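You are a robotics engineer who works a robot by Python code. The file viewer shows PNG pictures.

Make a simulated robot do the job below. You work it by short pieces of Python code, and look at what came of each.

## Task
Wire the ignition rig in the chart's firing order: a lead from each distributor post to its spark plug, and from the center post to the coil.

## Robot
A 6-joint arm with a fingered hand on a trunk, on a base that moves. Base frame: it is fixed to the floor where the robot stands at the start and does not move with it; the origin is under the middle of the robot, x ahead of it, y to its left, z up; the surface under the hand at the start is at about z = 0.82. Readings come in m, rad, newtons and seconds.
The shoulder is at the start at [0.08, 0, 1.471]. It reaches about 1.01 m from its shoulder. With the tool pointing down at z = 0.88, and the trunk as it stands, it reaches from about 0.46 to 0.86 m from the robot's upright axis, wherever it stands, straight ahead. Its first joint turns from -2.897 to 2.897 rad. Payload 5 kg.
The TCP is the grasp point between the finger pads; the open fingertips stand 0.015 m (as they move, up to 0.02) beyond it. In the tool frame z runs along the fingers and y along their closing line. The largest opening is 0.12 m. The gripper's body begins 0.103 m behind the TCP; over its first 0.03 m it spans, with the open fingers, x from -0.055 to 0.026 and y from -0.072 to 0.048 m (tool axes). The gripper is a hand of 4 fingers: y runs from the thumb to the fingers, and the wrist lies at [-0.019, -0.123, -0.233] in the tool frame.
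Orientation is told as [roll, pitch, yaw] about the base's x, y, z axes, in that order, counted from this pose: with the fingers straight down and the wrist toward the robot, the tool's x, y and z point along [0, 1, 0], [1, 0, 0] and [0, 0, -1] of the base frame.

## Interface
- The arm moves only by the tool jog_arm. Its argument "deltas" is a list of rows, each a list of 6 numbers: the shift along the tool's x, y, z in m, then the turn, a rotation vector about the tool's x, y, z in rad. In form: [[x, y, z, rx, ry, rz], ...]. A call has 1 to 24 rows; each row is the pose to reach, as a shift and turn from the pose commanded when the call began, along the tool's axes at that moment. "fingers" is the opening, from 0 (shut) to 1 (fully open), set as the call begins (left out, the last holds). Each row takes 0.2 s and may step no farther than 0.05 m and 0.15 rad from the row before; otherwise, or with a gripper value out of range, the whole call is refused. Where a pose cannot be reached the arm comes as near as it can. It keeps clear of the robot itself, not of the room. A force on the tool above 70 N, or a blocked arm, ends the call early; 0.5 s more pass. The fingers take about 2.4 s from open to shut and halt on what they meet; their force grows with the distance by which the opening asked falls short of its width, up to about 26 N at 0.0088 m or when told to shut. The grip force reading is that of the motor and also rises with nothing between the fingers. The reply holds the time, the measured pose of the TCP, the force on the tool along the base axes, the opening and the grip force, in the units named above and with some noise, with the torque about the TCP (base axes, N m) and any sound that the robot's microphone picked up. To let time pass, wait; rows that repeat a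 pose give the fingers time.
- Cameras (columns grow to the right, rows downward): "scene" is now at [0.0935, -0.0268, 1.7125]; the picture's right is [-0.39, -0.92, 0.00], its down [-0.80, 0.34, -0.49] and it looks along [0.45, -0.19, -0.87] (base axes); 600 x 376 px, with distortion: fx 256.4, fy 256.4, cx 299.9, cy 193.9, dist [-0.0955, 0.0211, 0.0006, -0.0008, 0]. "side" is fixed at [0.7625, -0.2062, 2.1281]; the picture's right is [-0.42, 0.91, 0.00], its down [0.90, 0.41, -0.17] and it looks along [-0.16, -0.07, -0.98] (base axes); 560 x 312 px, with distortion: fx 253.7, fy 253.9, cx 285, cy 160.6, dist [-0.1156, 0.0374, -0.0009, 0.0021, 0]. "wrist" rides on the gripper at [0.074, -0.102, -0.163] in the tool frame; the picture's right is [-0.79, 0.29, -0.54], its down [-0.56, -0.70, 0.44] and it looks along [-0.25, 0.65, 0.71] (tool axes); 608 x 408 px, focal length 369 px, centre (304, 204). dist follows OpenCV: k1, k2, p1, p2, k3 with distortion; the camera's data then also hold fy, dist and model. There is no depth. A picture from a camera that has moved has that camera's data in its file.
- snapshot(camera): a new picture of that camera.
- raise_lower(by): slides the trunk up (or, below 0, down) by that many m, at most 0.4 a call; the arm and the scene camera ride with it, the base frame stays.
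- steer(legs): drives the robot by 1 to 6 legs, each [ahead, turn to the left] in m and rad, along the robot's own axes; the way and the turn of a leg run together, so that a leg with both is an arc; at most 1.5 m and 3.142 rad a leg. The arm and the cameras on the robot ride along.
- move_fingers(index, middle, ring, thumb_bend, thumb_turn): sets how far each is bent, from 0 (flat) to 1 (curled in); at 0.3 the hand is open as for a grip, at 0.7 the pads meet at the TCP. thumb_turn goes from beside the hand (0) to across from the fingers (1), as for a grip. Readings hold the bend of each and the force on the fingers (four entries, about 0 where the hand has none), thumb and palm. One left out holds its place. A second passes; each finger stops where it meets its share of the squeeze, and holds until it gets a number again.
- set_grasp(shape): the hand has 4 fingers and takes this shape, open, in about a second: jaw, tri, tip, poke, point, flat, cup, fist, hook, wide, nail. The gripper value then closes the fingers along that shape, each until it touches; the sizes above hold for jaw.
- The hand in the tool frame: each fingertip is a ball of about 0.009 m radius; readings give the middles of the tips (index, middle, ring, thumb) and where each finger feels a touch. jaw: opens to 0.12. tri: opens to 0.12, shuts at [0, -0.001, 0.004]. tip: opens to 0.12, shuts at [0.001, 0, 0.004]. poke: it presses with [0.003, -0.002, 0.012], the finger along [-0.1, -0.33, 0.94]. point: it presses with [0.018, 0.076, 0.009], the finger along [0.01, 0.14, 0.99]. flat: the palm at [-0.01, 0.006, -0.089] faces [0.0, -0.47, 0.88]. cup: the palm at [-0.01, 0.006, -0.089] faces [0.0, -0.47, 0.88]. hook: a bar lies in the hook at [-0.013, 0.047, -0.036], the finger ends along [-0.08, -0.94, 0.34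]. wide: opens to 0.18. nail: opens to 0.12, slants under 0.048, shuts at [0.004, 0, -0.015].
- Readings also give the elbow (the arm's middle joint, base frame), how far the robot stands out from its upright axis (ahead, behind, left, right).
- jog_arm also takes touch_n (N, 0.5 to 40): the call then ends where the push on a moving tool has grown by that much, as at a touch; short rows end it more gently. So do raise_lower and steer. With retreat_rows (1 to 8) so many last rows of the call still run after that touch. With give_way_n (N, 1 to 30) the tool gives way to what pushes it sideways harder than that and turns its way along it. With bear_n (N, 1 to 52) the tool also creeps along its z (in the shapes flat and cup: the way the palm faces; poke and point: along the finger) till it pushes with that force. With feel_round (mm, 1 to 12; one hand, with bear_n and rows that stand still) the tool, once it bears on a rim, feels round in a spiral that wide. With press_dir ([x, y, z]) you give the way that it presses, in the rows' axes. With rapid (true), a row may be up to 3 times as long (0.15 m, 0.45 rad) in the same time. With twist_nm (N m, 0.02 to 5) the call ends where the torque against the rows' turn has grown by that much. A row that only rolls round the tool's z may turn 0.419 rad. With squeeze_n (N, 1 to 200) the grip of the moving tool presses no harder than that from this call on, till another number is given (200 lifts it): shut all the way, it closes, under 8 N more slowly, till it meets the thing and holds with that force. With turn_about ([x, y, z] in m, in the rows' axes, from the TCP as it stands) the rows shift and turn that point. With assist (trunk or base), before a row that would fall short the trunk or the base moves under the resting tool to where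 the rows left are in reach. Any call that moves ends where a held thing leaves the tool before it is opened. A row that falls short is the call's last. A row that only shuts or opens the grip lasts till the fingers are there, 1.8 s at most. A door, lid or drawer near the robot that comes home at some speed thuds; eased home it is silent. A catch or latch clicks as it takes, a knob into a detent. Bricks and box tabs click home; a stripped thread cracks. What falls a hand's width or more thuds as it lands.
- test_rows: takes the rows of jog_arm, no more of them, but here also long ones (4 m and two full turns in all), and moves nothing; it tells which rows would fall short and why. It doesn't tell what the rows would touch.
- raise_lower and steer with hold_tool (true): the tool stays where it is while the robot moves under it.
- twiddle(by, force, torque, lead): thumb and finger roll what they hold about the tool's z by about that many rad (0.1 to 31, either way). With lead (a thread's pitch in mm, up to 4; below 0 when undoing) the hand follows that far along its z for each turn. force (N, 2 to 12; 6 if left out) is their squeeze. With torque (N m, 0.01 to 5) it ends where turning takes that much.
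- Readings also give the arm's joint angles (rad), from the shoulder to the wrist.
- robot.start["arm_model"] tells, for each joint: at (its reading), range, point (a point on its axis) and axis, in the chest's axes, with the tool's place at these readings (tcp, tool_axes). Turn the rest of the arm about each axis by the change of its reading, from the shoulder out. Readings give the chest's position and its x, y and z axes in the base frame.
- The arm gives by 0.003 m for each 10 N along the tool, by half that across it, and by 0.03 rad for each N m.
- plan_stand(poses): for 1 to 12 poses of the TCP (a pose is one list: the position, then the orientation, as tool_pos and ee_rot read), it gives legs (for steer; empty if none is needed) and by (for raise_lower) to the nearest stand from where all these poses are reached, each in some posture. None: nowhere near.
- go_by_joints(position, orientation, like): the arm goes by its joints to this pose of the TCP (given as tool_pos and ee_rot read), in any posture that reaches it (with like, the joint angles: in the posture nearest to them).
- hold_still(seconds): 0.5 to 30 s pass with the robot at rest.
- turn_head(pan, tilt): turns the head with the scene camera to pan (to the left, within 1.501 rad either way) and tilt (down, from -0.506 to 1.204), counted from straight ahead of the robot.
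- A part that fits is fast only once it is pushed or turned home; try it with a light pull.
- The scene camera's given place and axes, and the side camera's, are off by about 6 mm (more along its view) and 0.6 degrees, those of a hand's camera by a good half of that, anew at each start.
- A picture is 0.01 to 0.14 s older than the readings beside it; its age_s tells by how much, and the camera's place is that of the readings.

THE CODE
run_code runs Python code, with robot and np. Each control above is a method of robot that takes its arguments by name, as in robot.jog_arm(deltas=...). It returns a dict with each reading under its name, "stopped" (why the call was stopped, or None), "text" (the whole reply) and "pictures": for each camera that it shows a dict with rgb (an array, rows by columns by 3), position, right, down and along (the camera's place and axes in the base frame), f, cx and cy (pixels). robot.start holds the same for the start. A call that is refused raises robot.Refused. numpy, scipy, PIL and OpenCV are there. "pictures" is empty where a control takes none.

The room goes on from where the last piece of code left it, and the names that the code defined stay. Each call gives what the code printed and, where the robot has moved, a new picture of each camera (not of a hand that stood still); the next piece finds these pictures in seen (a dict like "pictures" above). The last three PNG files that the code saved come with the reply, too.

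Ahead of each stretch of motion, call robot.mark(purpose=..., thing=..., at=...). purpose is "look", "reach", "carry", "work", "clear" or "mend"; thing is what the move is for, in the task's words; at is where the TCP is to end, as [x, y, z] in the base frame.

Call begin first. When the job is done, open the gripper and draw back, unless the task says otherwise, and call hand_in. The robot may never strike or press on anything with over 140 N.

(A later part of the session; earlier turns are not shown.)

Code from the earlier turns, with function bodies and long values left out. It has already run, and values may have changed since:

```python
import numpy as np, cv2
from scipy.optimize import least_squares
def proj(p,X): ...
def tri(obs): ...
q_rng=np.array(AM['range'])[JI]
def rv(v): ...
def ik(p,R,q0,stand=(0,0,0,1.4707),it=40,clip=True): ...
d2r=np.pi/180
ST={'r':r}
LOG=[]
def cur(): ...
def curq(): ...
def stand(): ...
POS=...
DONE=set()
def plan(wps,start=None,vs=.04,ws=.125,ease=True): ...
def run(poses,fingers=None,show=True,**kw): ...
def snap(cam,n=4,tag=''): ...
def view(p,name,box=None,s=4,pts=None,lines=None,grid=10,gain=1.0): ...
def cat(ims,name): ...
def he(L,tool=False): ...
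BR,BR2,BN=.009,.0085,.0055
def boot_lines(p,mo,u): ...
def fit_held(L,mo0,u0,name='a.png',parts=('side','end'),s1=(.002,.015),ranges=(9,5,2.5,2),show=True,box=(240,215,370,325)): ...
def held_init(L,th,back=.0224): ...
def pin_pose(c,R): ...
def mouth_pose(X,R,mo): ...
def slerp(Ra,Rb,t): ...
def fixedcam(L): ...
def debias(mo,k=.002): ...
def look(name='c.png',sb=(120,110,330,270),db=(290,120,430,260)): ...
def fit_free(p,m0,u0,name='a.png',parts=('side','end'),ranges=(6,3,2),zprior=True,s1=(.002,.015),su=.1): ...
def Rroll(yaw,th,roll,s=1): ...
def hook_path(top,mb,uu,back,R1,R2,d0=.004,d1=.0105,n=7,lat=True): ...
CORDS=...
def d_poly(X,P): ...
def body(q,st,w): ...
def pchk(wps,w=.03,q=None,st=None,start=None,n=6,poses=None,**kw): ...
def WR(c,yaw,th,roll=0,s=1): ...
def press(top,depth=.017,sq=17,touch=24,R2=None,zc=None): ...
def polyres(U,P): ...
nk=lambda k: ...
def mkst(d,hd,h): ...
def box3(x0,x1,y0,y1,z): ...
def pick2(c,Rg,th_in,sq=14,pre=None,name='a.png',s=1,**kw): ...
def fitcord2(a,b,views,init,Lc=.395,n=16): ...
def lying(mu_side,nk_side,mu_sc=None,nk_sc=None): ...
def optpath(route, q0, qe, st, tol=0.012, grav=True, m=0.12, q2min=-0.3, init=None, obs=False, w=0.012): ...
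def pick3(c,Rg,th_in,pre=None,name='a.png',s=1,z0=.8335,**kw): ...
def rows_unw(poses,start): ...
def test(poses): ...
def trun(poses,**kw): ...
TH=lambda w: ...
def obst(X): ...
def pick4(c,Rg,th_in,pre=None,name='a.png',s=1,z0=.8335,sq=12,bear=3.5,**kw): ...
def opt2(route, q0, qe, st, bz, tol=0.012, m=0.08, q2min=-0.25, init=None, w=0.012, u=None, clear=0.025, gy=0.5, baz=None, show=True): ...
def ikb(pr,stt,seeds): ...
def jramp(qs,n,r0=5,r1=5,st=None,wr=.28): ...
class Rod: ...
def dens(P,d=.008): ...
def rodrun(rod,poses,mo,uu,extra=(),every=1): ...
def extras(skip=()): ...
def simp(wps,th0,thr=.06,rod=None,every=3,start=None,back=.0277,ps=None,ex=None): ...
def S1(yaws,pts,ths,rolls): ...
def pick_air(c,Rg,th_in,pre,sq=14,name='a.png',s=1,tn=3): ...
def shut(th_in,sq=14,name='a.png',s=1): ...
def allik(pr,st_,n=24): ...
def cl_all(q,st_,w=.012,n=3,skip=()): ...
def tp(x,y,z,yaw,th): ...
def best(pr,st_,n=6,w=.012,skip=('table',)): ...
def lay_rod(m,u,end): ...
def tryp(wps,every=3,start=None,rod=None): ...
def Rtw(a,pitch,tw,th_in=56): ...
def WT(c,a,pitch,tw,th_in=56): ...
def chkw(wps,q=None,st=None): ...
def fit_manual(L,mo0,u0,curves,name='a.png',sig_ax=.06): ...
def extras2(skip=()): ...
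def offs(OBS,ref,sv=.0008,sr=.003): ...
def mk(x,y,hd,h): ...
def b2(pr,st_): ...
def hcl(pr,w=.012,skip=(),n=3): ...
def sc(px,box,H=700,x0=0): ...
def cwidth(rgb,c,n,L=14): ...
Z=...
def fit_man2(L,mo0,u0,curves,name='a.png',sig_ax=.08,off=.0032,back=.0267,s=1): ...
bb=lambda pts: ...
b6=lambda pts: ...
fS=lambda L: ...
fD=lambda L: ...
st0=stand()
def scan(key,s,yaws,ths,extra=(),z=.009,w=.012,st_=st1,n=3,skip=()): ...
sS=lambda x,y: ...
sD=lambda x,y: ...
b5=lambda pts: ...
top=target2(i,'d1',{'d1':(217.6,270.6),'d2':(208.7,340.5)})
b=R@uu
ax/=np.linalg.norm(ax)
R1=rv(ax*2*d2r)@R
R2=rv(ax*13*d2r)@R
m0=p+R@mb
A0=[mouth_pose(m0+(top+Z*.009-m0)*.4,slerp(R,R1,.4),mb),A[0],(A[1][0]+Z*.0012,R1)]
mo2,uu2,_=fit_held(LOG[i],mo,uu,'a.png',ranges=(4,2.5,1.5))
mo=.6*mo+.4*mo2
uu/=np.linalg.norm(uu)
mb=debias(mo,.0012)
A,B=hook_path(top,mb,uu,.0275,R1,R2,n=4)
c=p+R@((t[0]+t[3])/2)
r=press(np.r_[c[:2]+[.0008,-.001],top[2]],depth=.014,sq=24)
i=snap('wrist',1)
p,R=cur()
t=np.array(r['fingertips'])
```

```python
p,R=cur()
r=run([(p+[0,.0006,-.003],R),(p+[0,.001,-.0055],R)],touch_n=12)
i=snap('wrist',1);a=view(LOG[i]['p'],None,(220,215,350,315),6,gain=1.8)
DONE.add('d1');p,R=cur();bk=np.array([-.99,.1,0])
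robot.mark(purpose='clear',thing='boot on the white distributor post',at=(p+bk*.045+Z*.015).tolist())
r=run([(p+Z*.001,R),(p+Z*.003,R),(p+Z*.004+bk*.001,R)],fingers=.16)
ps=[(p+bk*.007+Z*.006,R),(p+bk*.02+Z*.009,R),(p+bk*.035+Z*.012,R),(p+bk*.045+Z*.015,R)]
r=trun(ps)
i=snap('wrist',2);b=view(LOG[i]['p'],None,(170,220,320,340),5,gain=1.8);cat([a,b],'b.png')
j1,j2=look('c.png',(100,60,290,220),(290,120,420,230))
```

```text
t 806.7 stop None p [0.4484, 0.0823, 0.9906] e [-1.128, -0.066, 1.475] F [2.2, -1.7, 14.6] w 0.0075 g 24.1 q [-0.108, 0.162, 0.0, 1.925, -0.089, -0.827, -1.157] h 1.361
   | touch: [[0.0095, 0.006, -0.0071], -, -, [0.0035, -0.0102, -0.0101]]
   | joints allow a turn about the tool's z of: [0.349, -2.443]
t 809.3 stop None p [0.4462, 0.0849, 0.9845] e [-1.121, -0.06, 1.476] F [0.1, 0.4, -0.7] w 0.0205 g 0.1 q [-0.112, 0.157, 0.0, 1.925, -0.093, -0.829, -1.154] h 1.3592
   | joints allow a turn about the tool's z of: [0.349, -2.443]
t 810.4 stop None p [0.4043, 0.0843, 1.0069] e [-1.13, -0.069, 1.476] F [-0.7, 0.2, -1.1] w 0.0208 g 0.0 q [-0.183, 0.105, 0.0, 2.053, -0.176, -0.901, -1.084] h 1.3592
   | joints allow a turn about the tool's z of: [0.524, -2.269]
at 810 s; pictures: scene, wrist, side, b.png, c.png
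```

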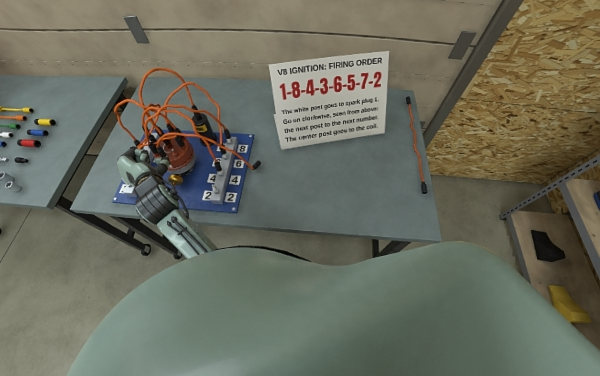

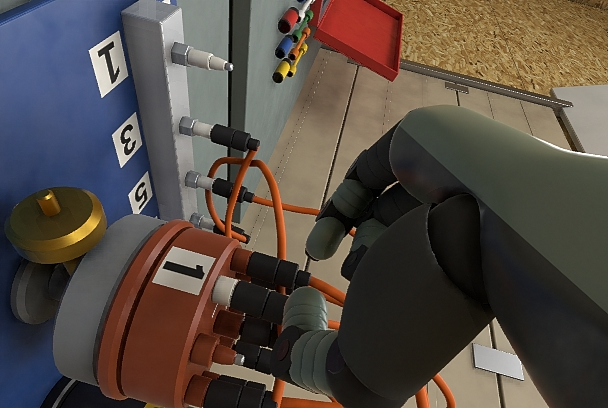

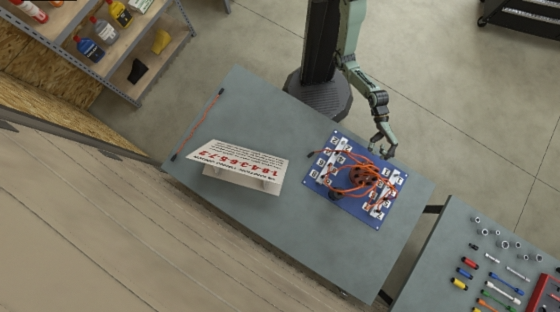

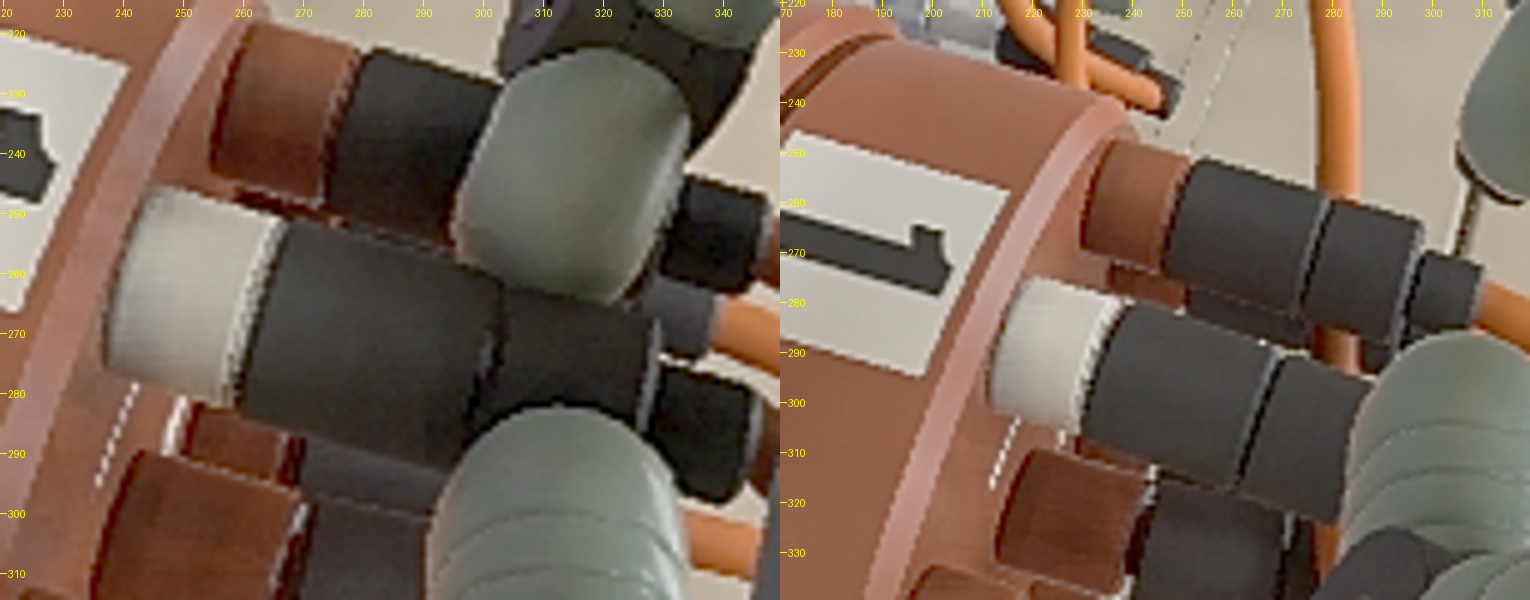

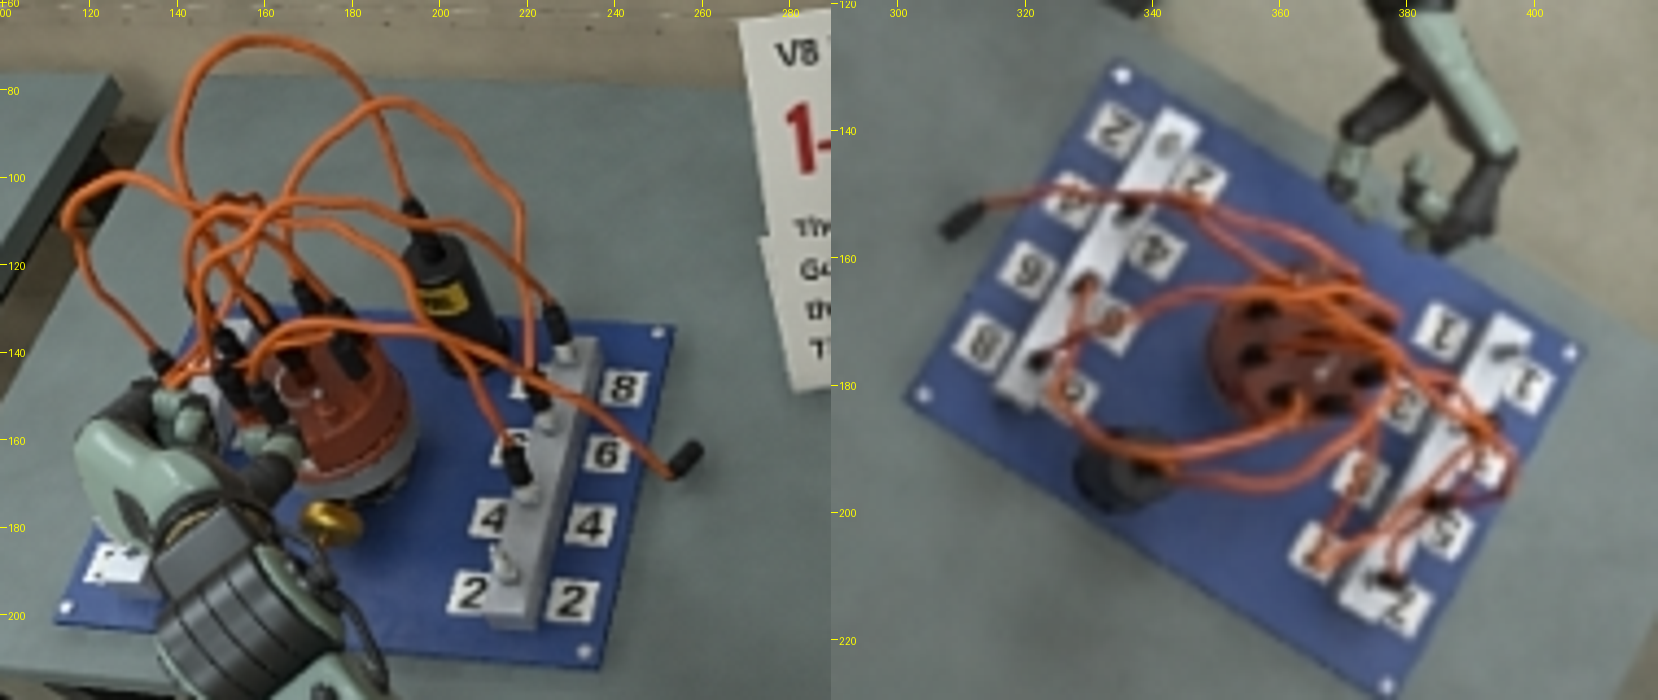

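```python
j1=snap('scene',5);j2=snap('side',5);S,D=fixedcam(LOG[j1]),fixedcam(LOG[j2]);sb=(100,60,290,220);db=(290,120,420,230)
fS=lambda L:[sc(u,sb) for u in L];fD=lambda L:[sc(u,db,x0=831) for u in L]
a=view(LOG[j1]['p'],None,(235,150,270,180),18,grid=5,gain=1.5);b=view(LOG[j2]['p'],None,(298,140,328,165),21,grid=5,gain=1.5);cat([a,b],'a.png')
mT,uT=lying(*fD([(944,238),(984,203)]),*fS([(699,448),(668,478)]))
nt=mT-.043*uT+[0,0,.003]
XF=fitcord2(nk('d1'),nt,[(S,fS([(255,360),(275,335),(320,323),(380,330),(440,337),(490,365),(540,385),(600,410),(640,450)]),.003),(D,fD([(1355,270),(1310,238),(1260,220),(1190,200),(1110,192),(1050,190)]),.003)],[[.437,.06,1.05],[.435,0,1.05],[.425,-.07,.99],[.42,-.13,.91]]);print(XF.round(3))
CORDS['F']=XF;cT=mT-.026*uT;azT=np.arctan2(uT[1],uT[0])/d2r
for th_ in (-15,-24,-32):
    pr=WR(np.r_[cT[:2],.831],azT+90,th_,1,-1);q,e=ik(*pr,[.45,0,1.8,.2,-1.1,-.7],stand());print(th_,q.round(2),round(e,4),cl_all(q,stand(),.028,5))
p1=np.array(POS['p1'])
```

```text
[ 0.4928 -0.2005  0.829 ] az -32 len 0.041
cost 9.1
[[ 0.437  0.082  1.009]
 [ 0.437  0.067  1.032]
 [ 0.438  0.047  1.05 ]
 [ 0.439  0.022  1.059]
 [ 0.439 -0.005  1.058]
 [ 0.44  -0.031  1.05 ]
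 [ 0.442 -0.055  1.037]
 [ 0.442 -0.075  1.019]
 [ 0.443 -0.094  0.999]
 [ 0.445 -0.112  0.979]
 [ 0.448 -0.129  0.958]
 [ 0.451 -0.145  0.936]
 [ 0.453 -0.155  0.911]
 [ 0.454 -0.164  0.885]
 [ 0.455 -0.171  0.858]
 [ 0.456 -0.178  0.832]]
-15 [ 0.54  0.23  1.67  0.42 -1.33 -1.04] 0.0 [('cF', (-16, 10)), ('board', (-1, 24)), ('table', (0, 24)), ('railR', (17, 1)), ('p6', (25, 1))]
-24 [ 0.5   0.16  1.74  0.33 -1.2  -1.08] 0.0 [('cF', (-25, 10)), ('board', (-1, 24)), ('table', (0, 24)), ('railR', (15, 1)), ('p6', (23, 1))]
-32 [ 0.45  0.1   1.78  0.24 -1.08 -1.1 ] 0.0 [('cF', (-12, 10)), ('board', (-1, 24)), ('table', (0, 24)), ('railR', (13, 1)), ('p6', (22, 1))]
at 810 s; pictures: a.png
```

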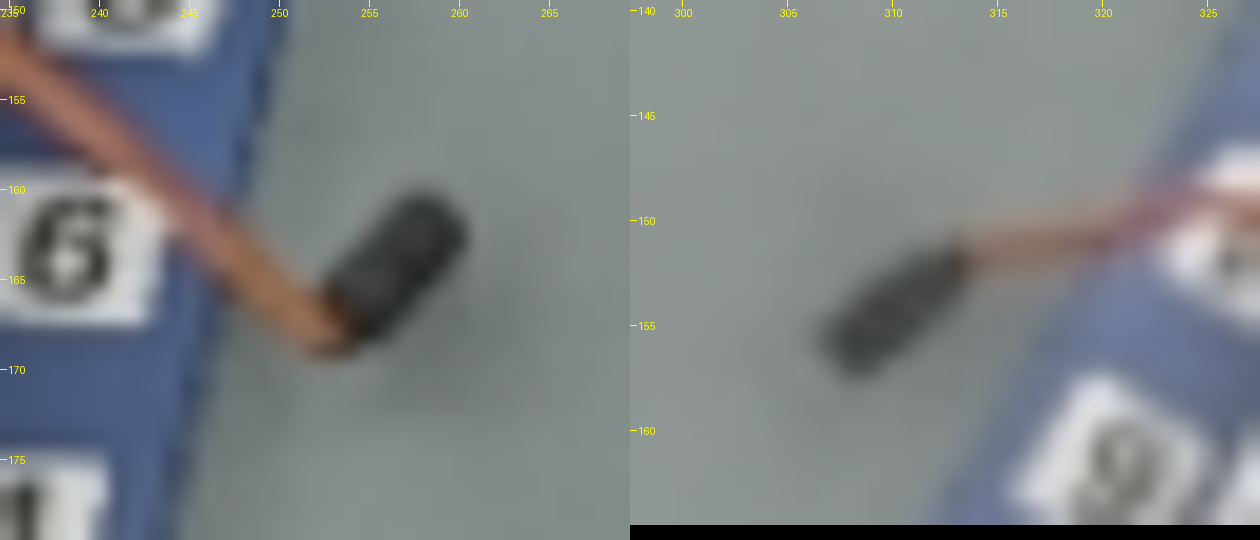

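```python
for yaw in (58,48,38):
  for th_ in (-22,-14,-6,2):
    o=[]
    for roll in (4,10):
        pr=WR(np.r_[cT[:2],.832]+[-.001,-.003,0],yaw,th_,roll,-1);q,e=ik(*pr,[.45,0,1.8,.2,-1.1,-.7],stand());o.append(cl_all(q,stand(),.022,2,skip=('table','board')))
    print(yaw,th_,o)
pr=WR(np.r_[cT[:2],.832],58,-14,4,-1);q,e=ik(*pr,[.45,0,1.8,.2,-1.1,-.7],stand());X_,rad=body(q,stand(),.022)
for k in range(0,26):print(k,(pr[1].T@(X_[k]-pr[0])).round(3),rad[k],end=' | ')
```

```text
58 -22 [[('cF', (-21, 10)), ('railR', (21, 1))], [('cF', (-16, 2)), ('railR', (26, 1))]]
58 -14 [[('cF', (-12, 10)), ('railR', (23, 1))], [('cF', (-11, 2)), ('railR', (29, 1))]]
58 -6 [[('cF', (0, 2)), ('railR', (26, 1))], [('cF', (0, 2)), ('railR', (32, 1))]]
58 2 [[('cF', (10, 24)), ('railR', (28, 1))], [('cF', (10, 24)), ('railR', (34, 1))]]
48 -22 [[('cF', (-23, 10)), ('railR', (23, 1))], [('cF', (-17, 10)), ('railR', (27, 1))]]
48 -14 [[('cF', (-10, 10)), ('railR', (26, 1))], [('cF', (-8, 2)), ('railR', (31, 1))]]
48 -6 [[('cF', (3, 10)), ('railR', (29, 1))], [('cF', (3, 2)), ('railR', (35, 1))]]
48 2 [[('cF', (13, 24)), ('railR', (32, 1))], [('cF', (13, 24)), ('railR', (38, 1))]]
38 -22 [[('cF', (-18, 10)), ('railR', (26, 1))], [('cF', (-20, 10)), ('railR', (30, 1))]]
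38 -14 [[('cF', (-7, 10)), ('railR', (30, 1))], [('cF', (-7, 10)), ('railR', (35, 1))]]
38 -6 [[('cF', (6, 10)), ('railR', (34, 1))], [('cF', (6, 10)), ('railR', (39, 1))]]
38 2 [[('cF', (12, 25)), ('railR', (38, 1))], [('cF', (12, 25)), ('railR', (43, 1))]]
0 [ 0.006  0.039 -0.03 ] 0.0105 | 1 [ 0.008  0.055 -0.055] 0.012 | 2 [ 0.01  0.03 -0.1 ] 0.016 | 3 [ 0.003 -0.047 -0.028] 0.012 | 4 [ 0.    -0.052 -0.058] 0.016 | 5 [ 0.    -0.045 -0.1  ] 0.022 | 6 [-0.013  0.003 -0.042] 0.011 | 7 [-0.036  0.01  -0.052] 0.012 | 8 [-0.033 -0.006 -0.07 ] 0.01 | 9 [-0.035  0.02  -0.11 ] 0.028 | 10 [ 0.003  0.02  -0.11 ] 0.024 | 11 [-0.03  -0.04  -0.125] 0.032 | 12 [-0.002 -0.04  -0.125] 0.029 | 13 [-0.019 -0.05  -0.14 ] 0.04 | 14 [-0.019 -0.081 -0.177] 0.044 | 15 [-0.019 -0.123 -0.233] 0.062 | 16 [ 0.078 -0.11  -0.173] 0.024 | 17 [ 0.04  -0.095 -0.175] 0.016 | 18 [ 0.005  0.028 -0.023] 0.009 | 19 [ 0.003 -0.034 -0.022] 0.0105 | 20 [ 0.007  0.049 -0.042] 0.0105 | 21 [ 0.002 -0.053 -0.042] 0.014 | 22 [-0.037  0.029 -0.042] 0.012 | 23 [-0.014  0.03  -0.037] 0.0115 | 24 [ 0.005  0.016 -0.014] 0.009 | 25 [ 0.003 -0.023 -0.017] 0.009 |
at 810 s; pictures: none, as the robot has not moved
```

```python
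out=np.array([np.cos((azT-90)*d2r),np.sin((azT-90)*d2r),0])
wps=[WR([.355,.04,1.025],76,-56,0,-1),WR([.35,-.10,1.005],64,-36,0,-1),WR([.40,-.225,.945],55,-13,3,-1),WR([.458,-.22,.888],52,-2,5,-1),WR(np.r_[cT[:2],.860]+out*.004,52,-1,5,-1)]
Q=[curq()]+chkw(wps);ps=jramp(Q,20,r0=3,r1=4,wr=.25);pchk(None,poses=ps,w=.024)
print(test(ps))
```

```text
[-0.22  0.12  2.21 -0.28 -1.26 -0.96] 0.0 yaw 76 gy 0.00 [('d1', (63, 22)), ('cF', (66, 22)), ('cap', (78, 24))]
[ 0.15  0.08  2.38  0.02 -1.59 -0.89] 0.0 yaw 64 gy 0.00 [('cI', (48, 22)), ('cF', (51, 22)), ('p4', (68, 24))]
[ 0.64  0.17  2.1   0.48 -1.68 -0.89] 0.0 yaw 55 gy 0.05 [('cF', (41, 1)), ('cI', (80, 1)), ('p4', (81, 1))]
[ 0.68  0.29  1.74  0.58 -1.55 -0.88] 0.0 yaw 52 gy 0.09 [('cF', (26, 0)), ('table', (58, 24)), ('p6', (68, 1))]
[ 0.62  0.3   1.64  0.57 -1.46 -0.88] 0.0 yaw 52 gy 0.09 [('cF', (10, 24)), ('board', (28, 24)), ('table', (30, 24))]
max step 0.029 0.108
rows 20 bad [] marg 0.19 jump 0.14 q2min 0.08 [('cF', (12, 24, 18)), ('board', (26, 24, 19)), ('table', (31, 25, 19)), ('d1', (34, 24, 0)), ('p6', (38, 1, 19)), ('railR', (42, 20, 19))] qend [ 0.62  0.3   1.64  0.57 -1.46 -0.88]
every row is in reach
at 810 s; pictures: scene, wrist, side
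```

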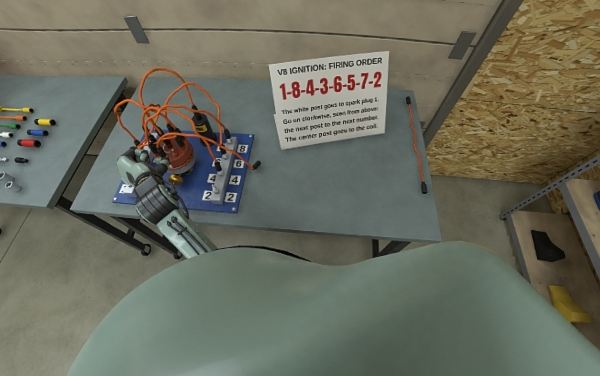

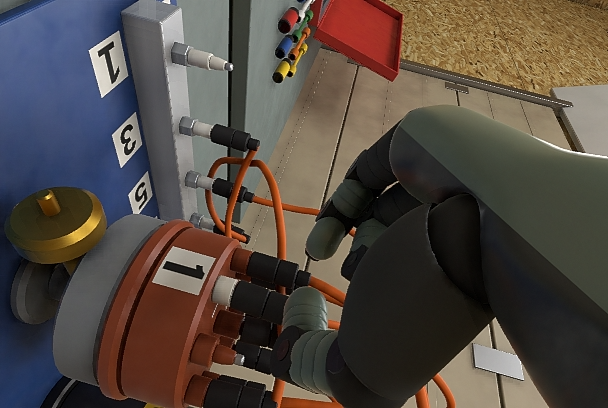

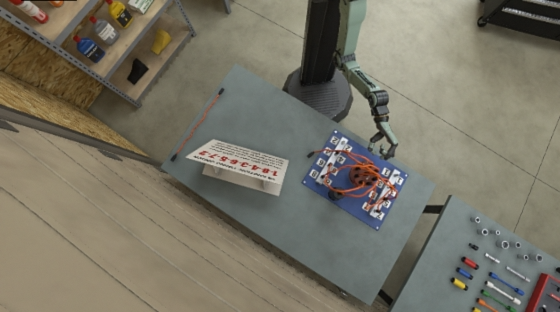

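```python
qpk=Q[-1];CF=CORDS.pop('F')
for h in (1.36,1.42):
    print('h',h);st_=(*st0[:3],h)
    w2=[WR([.455,-.195,.87],45,0,4,-1),WR([.39,-.17,.96],22,14,0,-1),WR([.335,-.08,1.0],0,24,0,-1),WR([.315,.04,1.0],-18,30,0,-1),WR([.335,.15,.98],-32,42,0,-1),WR([.365,.205,.955],-38,52,0,-1),WR(p1+[0,0,.036],-38,55,0,-1),WR(p1+[0,0,.008],-36,66,0,-1)]
    chkw(w2,qpk,st_)
CORDS['F']=CF;print(q_rng)
```

```text
h 1.36
[ 0.61  0.25  1.74  0.5  -1.47 -0.73] 0.0 yaw 45 gy 0.07 [('table', (40, 24)), ('board', (40, 24)), ('p6', (47, 1))]
[ 0.56  0.19  2.11  0.41 -1.72 -0.1 ] 0.0 yaw 22 gy 0.00 [('cI', (63, 1)), ('p4', (66, 0)), ('p6', (75, 1))]
[ 0.26  0.07  2.36  0.12 -1.68  0.52] 0.0 yaw 0 gy 0.00 [('cI', (37, 1)), ('p4', (60, 0)), ('p2', (83, 24))]
[-0.2   0.11  2.25 -0.36 -1.63  1.11] 0.0 yaw -18 gy 0.00 [('cap', (83, 0)), ('d1', (87, 1)), ('d2', (89, 1))]
[-0.42  0.23  1.92 -0.64 -1.44  1.66] 0.0 yaw -32 gy 0.00 [('d1', (48, 1)), ('cap', (59, 20)), ('brass', (63, 22))]
[-0.47  0.3   1.64 -0.81 -1.24  2.02] 0.0 yaw -38 gy 0.00 [('cap', (40, 1)), ('brass', (49, 22)), ('d8', (50, 1))]
[-0.45  0.41  1.41 -0.86 -1.11  2.14] 0.0 yaw -38 gy 0.00 [('cD', (19, 1)), ('p1', (28, 25)), ('p3', (36, 0))]
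[-0.44  0.34  1.32 -1.04 -0.87  2.44] 0.0 yaw -36 gy 0.00 [('p1', (4, 25)), ('brass', (22, 9)), ('railL', (30, 22))]
h 1.42
[ 0.61  0.22  1.6   0.52 -1.32 -0.82] 0.0 yaw 45 gy 0.07 [('table', (40, 24)), ('board', (40, 24)), ('p6', (47, 1))]
[ 0.56  0.12  2.01  0.41 -1.56 -0.17] 0.0 yaw 22 gy 0.00 [('cI', (63, 1)), ('p4', (66, 0)), ('p6', (75, 1))]
[ 0.26 -0.03  2.26  0.12 -1.48  0.5 ] 0.0 yaw 0 gy 0.00 [('cI', (37, 1)), ('p4', (60, 0)), ('p2', (83, 24))]
[-0.2   0.03  2.15 -0.36 -1.45  1.18] 0.0 yaw -18 gy 0.00 [('cap', (83, 0)), ('d1', (87, 1)), ('d2', (89, 1))]
[-0.42  0.17  1.81 -0.66 -1.31  1.76] 0.0 yaw -32 gy 0.00 [('d1', (48, 1)), ('cap', (59, 20)), ('brass', (63, 22))]
[-0.47  0.28  1.5  -0.86 -1.13  2.15] 0.0 yaw -38 gy 0.00 [('cap', (40, 1)), ('brass', (49, 22)), ('d8', (50, 1))]
[-0.45  0.4   1.25 -0.93 -1.    2.29] 0.0 yaw -38 gy 0.00 [('cD', (19, 1)), ('p1', (28, 25)), ('p3', (36, 0))]
[-0.44  0.36  1.12 -1.19 -0.78  2.67] 0.0 yaw -36 gy 0.00 [('p1', (4, 25)), ('brass', (22, 9)), ('railL', (30, 22))]
[[-2.8623  2.8623]
 [-1.1519  2.1642]
 [ 0.0349  2.5656]
 [-2.8623  2.8623]
 [-2.0071  2.0071]
 [-3.002   3.002 ]]
at 810 s; pictures: none, as the robot has not moved
```

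```python
robot.mark(purpose='reach',thing='free boot of the lead for plug 1',at=WR(cT,52,-1,5,-1)[0].tolist())
r=trun(ps,fingers=.19)
i=snap('wrist',2);pw=he(LOG[i]);t=LOG[i]['tp']+np.array(LOG[i]['tips'])@LOG[i]['tR'].T;print(t[[0,3]].round(4))
view(LOG[i]['p'],'a.png',(180,170,400,380),4.5,grid=20,lines=boot_lines(pw,mT,uT),pts={'i':proj(pw,np.r_[t[0,:2],.82])[0],'t':proj(pw,np.r_[t[3,:2],.82])[0]},gain=1.4)
```

```text
t 814.8 stop None p [0.475, -0.1891, 0.8417] e [-0.018, -0.084, 0.902] F [0.0, -0.1, -0.3] w 0.0223 g 0.0 q [0.614, 0.295, 0.0, 1.635, 0.562, -1.454, -0.873] h 1.3592
   | joints allow a turn about the tool's z of: [2.443, -1.396]
[[ 0.4845 -0.1708  0.8582]
 [ 0.4588 -0.205   0.8574]]
at 815 s; pictures: scene, wrist, side, a.png
```

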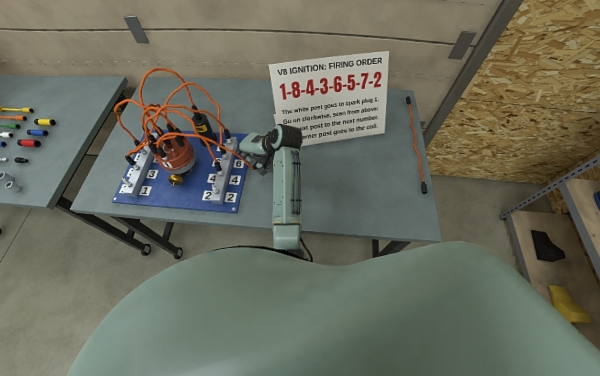

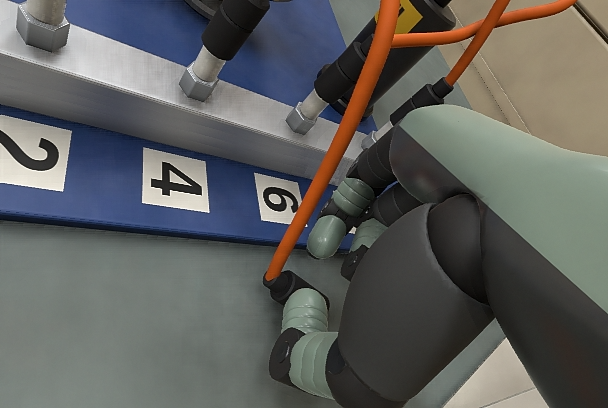

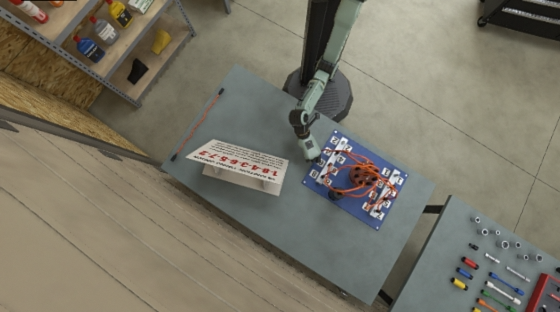

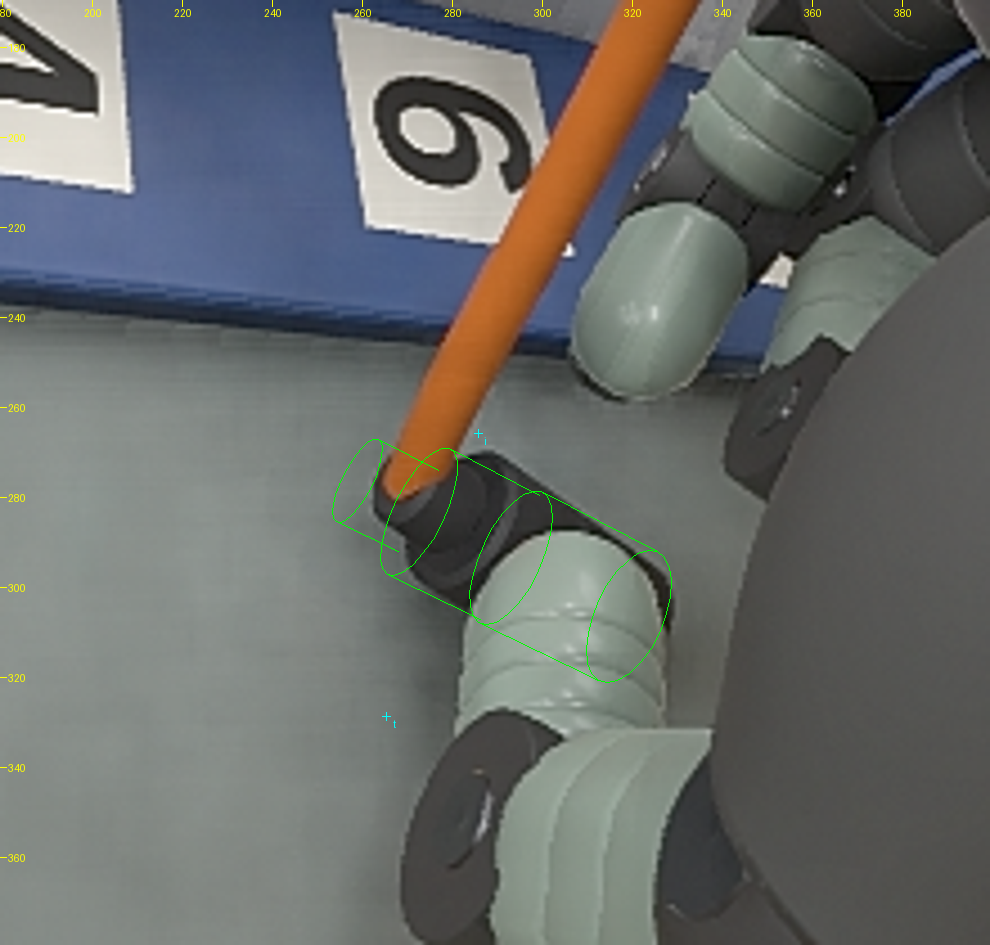

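```python
nk_,e_=tri([(pw,(269.3,278.5)),(D,(313.0,151.5)),(S,(253.2,167.2))]);print(nk_,e_)
for pt in (12,22):
    u0=np.array([np.cos(azT*d2r)*np.cos(pt*d2r),np.sin(azT*d2r)*np.cos(pt*d2r),-np.sin(pt*d2r)])
    m_,u_=fit_free(pw,np.r_[mT[:2]+[-.001,0],.8285],u0,'b%d.png'%pt,ranges=(6,3,2),su=.2);print(m_-.043*u_)
```

```text
[ 0.4577 -0.1835  0.8416] [0.0028126648662423212, 0.0004911065206024949, 0.0029158341858525815]
mouth [ 0.4906 -0.2007  0.8284] az -22.5 pitch 20.2 (12, 25, 0.06)
[ 0.4533 -0.1852  0.8433]
mouth [ 0.4905 -0.2005  0.8283] az -21.1 pitch 22.3 (12, 25, 0.04)
[ 0.4534 -0.1862  0.8446]
at 815 s; pictures: b12.png, b22.png
```

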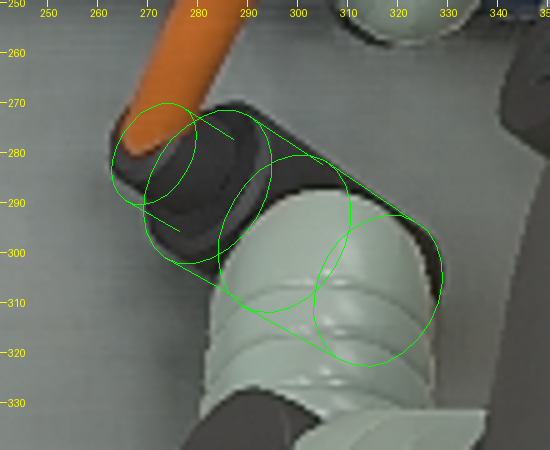

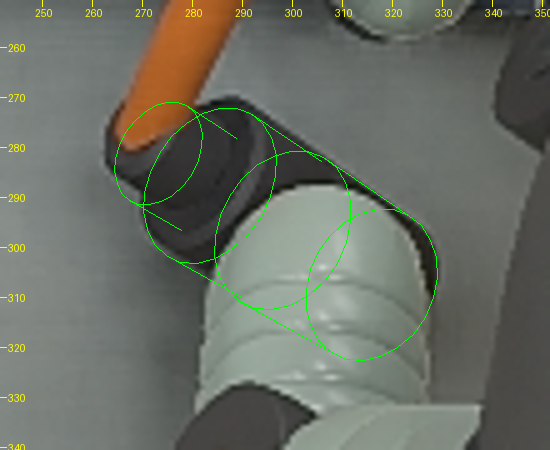

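```python
def fit_fman(pw,m0,u0,curves,name='a.png',z=.820):
    def f(x): return x[:3],np.array([np.cos(x[3])*np.cos(x[4]),np.sin(x[3])*np.cos(x[4]),-np.sin(x[4])])
    def res(x):
        m,u=f(x);Ls=boot_lines(pw,m,u);e=[]
        for idx,pts in curves:
            for uv in pts: e.append(min(float(d_poly(np.array([[uv[0],uv[1],0.]]),np.c_[np.array(Ls[j]),np.zeros(len(Ls[j]))])[0]) for j in idx)/.5)
        return np.r_[e,(m[2]-BR*np.cos(x[4])-z)/.0007]
    s=least_squares(res,np.r_[m0,np.arctan2(u0[1],u0[0]),np.arcsin(-u0[2])],x_scale=[.002]*3+[.1,.1],loss='soft_l1');m,u=f(s.x)
    c=proj(pw,m-.02*u)[0];view(pw,name,(c[0]-55,c[1]-45,c[0]+55,c[1]+45),7,lines=boot_lines(pw,m,u),gain=1.8)
    print(m,'az',s.x[3]/d2r,'pitch',s.x[4]/d2r,np.abs(s.fun).round(1));return m,u
b4=lambda pts:[(180+x/4.5-.5,170+y/4.5-.5) for x,y in pts]
u0=np.array([.86,-.43,-.28]);u0/=np.linalg.norm(u0)
m_,u_=fit_fman(pw,m_,u0,[([0],b4([(667,583),(672,620)])),([2,3],b4([(590,518),(645,552)])),([5,6],b4([(498,455),(530,476),(425,588),(455,610)])),([4],b4([(517,505),(500,552),(462,583),(408,560),(470,453)])),([7],b4([(375,495),(384,462),(398,526)]))])
cT=m_-.026*u_;print(cT,m_-.043*u_)
```

```text
[ 0.4901 -0.2008  0.829 ] az -24.93152806226125 pitch 19.871852459021927 [0.5 0.4 0.4 1.8 0.7 0.8 1.5 2.8 0.  0.9 0.5 1.1 0.2 0.1 2.2 2.  0.7]
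[ 0.4679 -0.1905  0.8378] [ 0.4534 -0.1838  0.8436]
at 815 s; pictures: a.png
```

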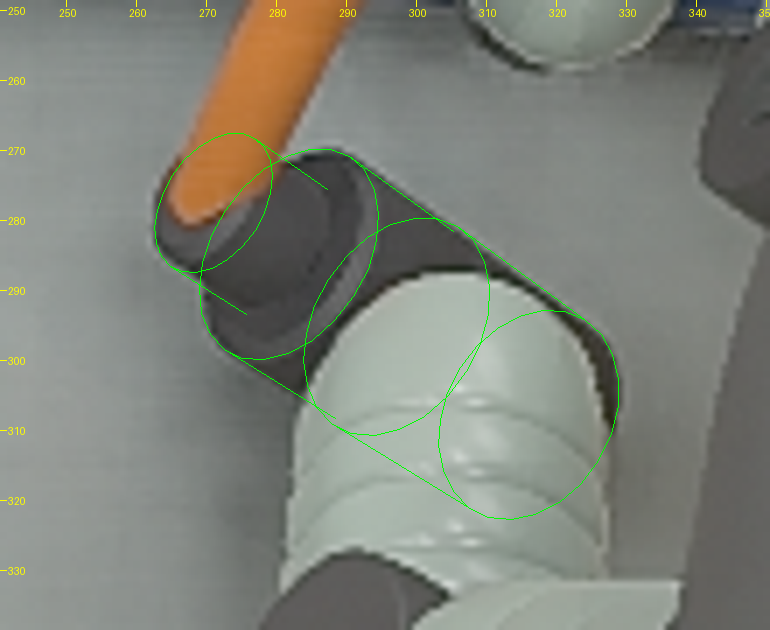

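```python
cP=m_-.0255*u_+[0,0,-.0008];Rg=Rroll(60,-2,4,-1)
ps=plan([pin_pose(cP+[0,0,.008],Rg),pin_pose(cP,Rg)],vs=.009,ws=.06,ease=False);pchk(None,poses=ps,w=.022)
r=run(ps[:-1],show=False);r=run(ps[-1:]*2,touch_n=2.5)
p,R=cur();t=p+np.array(r['fingertips'])@R.T;print(t[[0,3]].round(4),t[[0,3]].mean(0)-cP)
i=snap('wrist',1);pw=he(LOG[i]);view(LOG[i]['p'],'b.png',(250,215,370,335),6,lines=boot_lines(pw,m_,u_),gain=1.5)
```

```text
rows 4 bad [] marg 0.52 jump 0.05 q2min 0.3 [('cF', (5, 2, 3)), ('table', (7, 24, 3)), ('board', (8, 24, 3)), ('railR', (29, 1, 3)), ('p6', (34, 1, 3)), ('cC', (50, 1, 0))] qend [ 0.62  0.32  1.54  0.61 -1.47 -1.04]
t 816.7 stop None p [0.4733, -0.1922, 0.8232] e [-0.029, -0.066, 1.048] F [-0.6, 0.2, 0.4] w 0.0223 g 0.0 q [0.627, 0.326, 0.0, 1.536, 0.611, -1.482, -1.042] h 1.3592
   | joints allow a turn about the tool's z of: [2.793, -2.094]
[[ 0.4801 -0.1724  0.8393]
 [ 0.4596 -0.2099  0.8393]] [ 0.0015 -0.0004  0.0024]
at 817 s; pictures: scene, wrist, side, b.png
```

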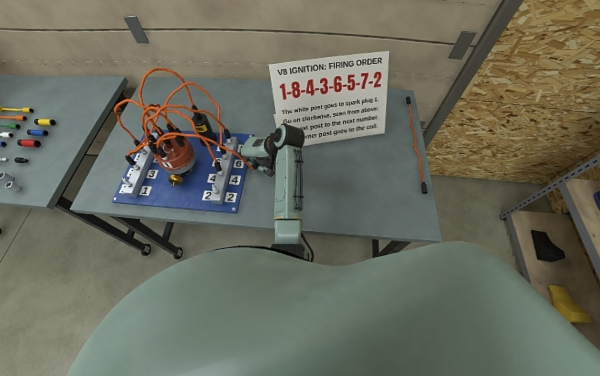

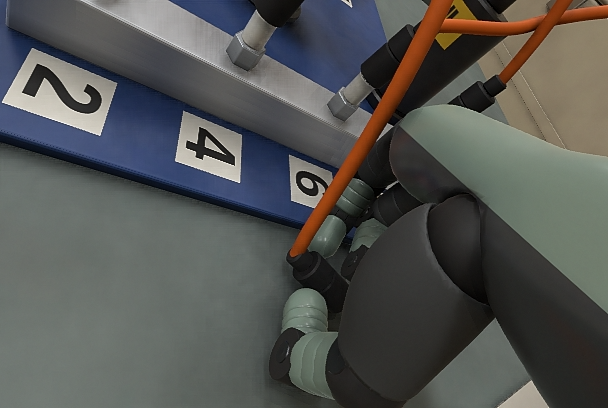

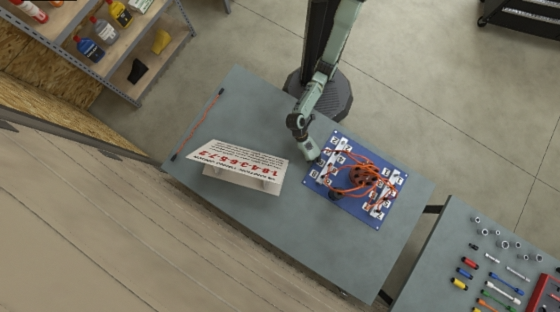

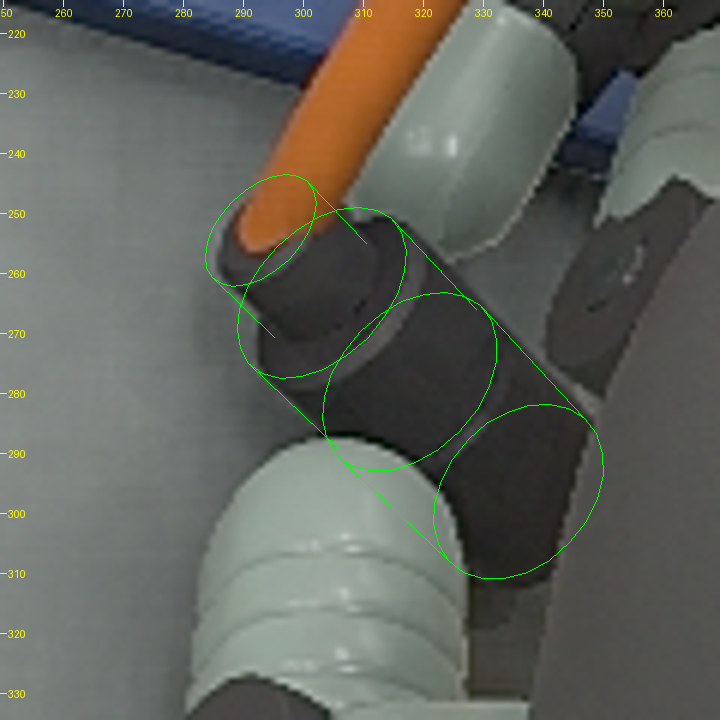

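```python
p,R=cur()
r=run([(p+[-.0003,0,-.0016],R)]*3,fingers=0,squeeze_n=15)
p,R=cur();t=p+np.array(r['fingertips'])@R.T;print(t[[0,3]].round(4),np.linalg.norm(t[0]-t[3]))
i=snap('wrist',1,'picked')
mo,uu=held_init(LOG[i],-68*d2r,.025)
mo,uu,_=fit_held(LOG[i],mo,uu,'a.png',ranges=(4,2.5,1.5),box=(250,215,370,335))
```

```text
t 817.7 stop None p [0.4745, -0.1908, 0.8216] e [-0.029, -0.066, 1.048] F [0.6, 0.5, -0.4] w 0.0142 g 15.5 q [0.627, 0.326, 0.0, 1.532, 0.611, -1.478, -1.045] h 1.3592
   | mean force: [-0.18, 0.24, -0.41]
   | touch: [[0.0051, 0.0075, -0.0165], -, -, [0.0038, -0.0081, -0.0184]]
   | joints allow a turn about the tool's z of: [2.793, -2.094]
[[ 0.4764 -0.1773  0.8378]
 [ 0.4623 -0.2044  0.8391]] 0.03060000000000001
held mouth [-0.0192 -0.0009 -0.0086] u [-0.9441  0.0133  0.3295] th -70.8 uy 0.8 back 0.0246 off [0.0002 0.0002 0.0004] (12, 25, 0.06)
at 818 s; pictures: scene, wrist, side, a.png
```

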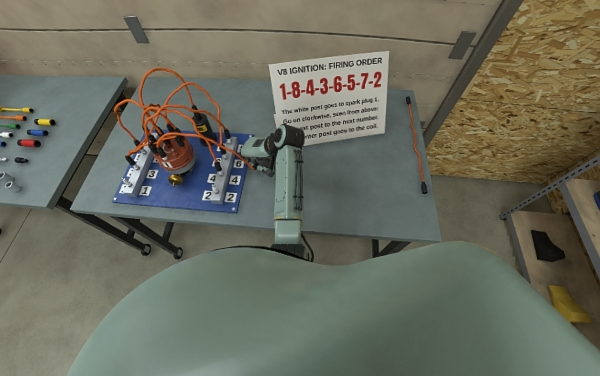

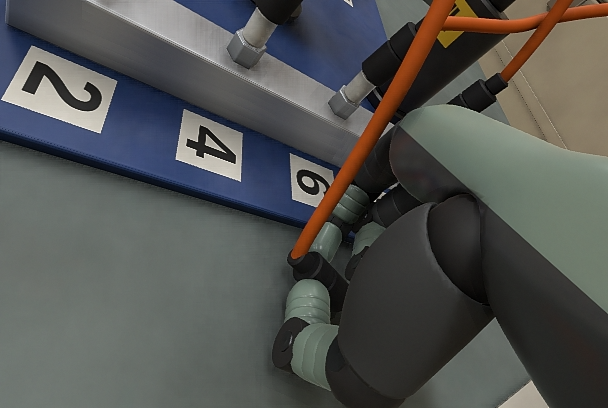

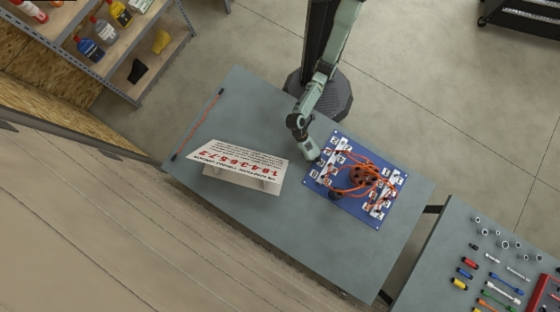

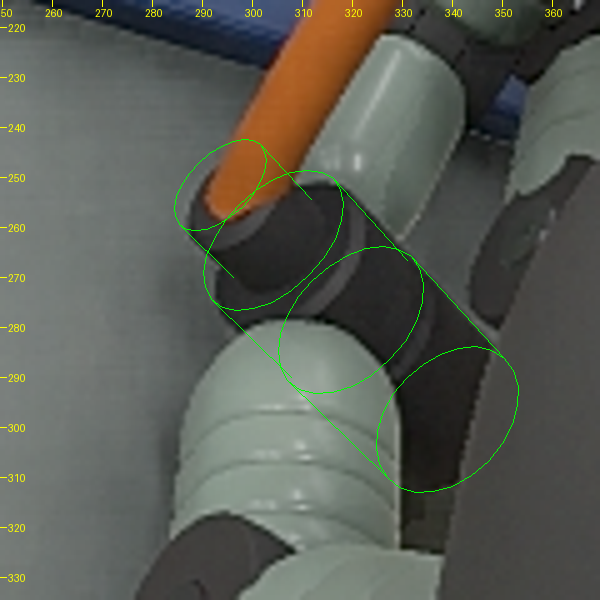

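```python
CF=CORDS.pop('F')
w2=[WR([.462,-.194,.862],56,0,4,-1),WR([.425,-.19,.92],38,8,2,-1),WR([.37,-.15,.97],17,17,0,-1),WR([.325,-.07,.995],-2,25,0,-1),WR([.305,.03,.995],-17,30,0,-1)]
Q=[curq()]+chkw(w2);ps=jramp(Q,19,r0=3,r1=3,wr=.22);pchk(None,poses=ps,w=.012)
robot.mark(purpose='carry',thing='lead for plug 1',at=WR(p1+[0,0,.036],-38,55,0,-1)[0].tolist())
r=trun(ps)
j1,j2=look('c.png',(80,50,290,230),(290,100,430,230))
```

```text
[ 0.63  0.32  1.62  0.6  -1.53 -0.93] 0.0 yaw 56 gy 0.07 [('table', (32, 24)), ('board', (32, 24)), ('p6', (40, 1))]
[ 0.62  0.25  1.89  0.52 -1.65 -0.48] 0.0 yaw 38 gy 0.03 [('p6', (59, 1)), ('cC', (66, 1)), ('cI', (72, 1))]
[ 0.51  0.15  2.19  0.38 -1.72  0.05] 0.0 yaw 17 gy 0.00 [('cI', (50, 1)), ('p4', (56, 0)), ('p6', (82, 1))]
[ 0.2   0.04  2.37  0.07 -1.65  0.59] 0.0 yaw -2 gy 0.00 [('cI', (43, 1)), ('p4', (64, 20)), ('p2', (79, 24))]
[-0.2   0.07  2.29 -0.34 -1.62  1.1 ] 0.0 yaw -17 gy 0.00 [('cI', (90, 1)), ('cap', (91, 0)), ('p2', (92, 22))]
max step 0.025 0.113
rows 19 bad [] marg 0.19 jump 0.15 q2min 0.04 [('table', (10, 24, 0)), ('board', (15, 18, 0)), ('railR', (32, 1, 0)), ('p6', (36, 1, 0)), ('cI', (40, 1, 11)), ('cC', (49, 1, 2))] qend [-0.2   0.07  2.29 -0.34 -1.62  1.1 ]
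t 822.2 stop None p [0.3073, 0.0322, 0.9778] e [0.531, -0.006, -0.299] F [-0.7, -0.4, 0.3] w 0.0099 g 15.3 q [-0.199, 0.065, 0.0, 2.292, -0.347, -1.6, 1.105] h 1.3592
   | touch: [[0.0038, 0.008, -0.0147], -, -, [0.003, -0.0083, -0.0162]]
   | joints allow a turn about the tool's z of: [0.524, -2.618]
at 822 s; pictures: scene, wrist, side, c.png
```

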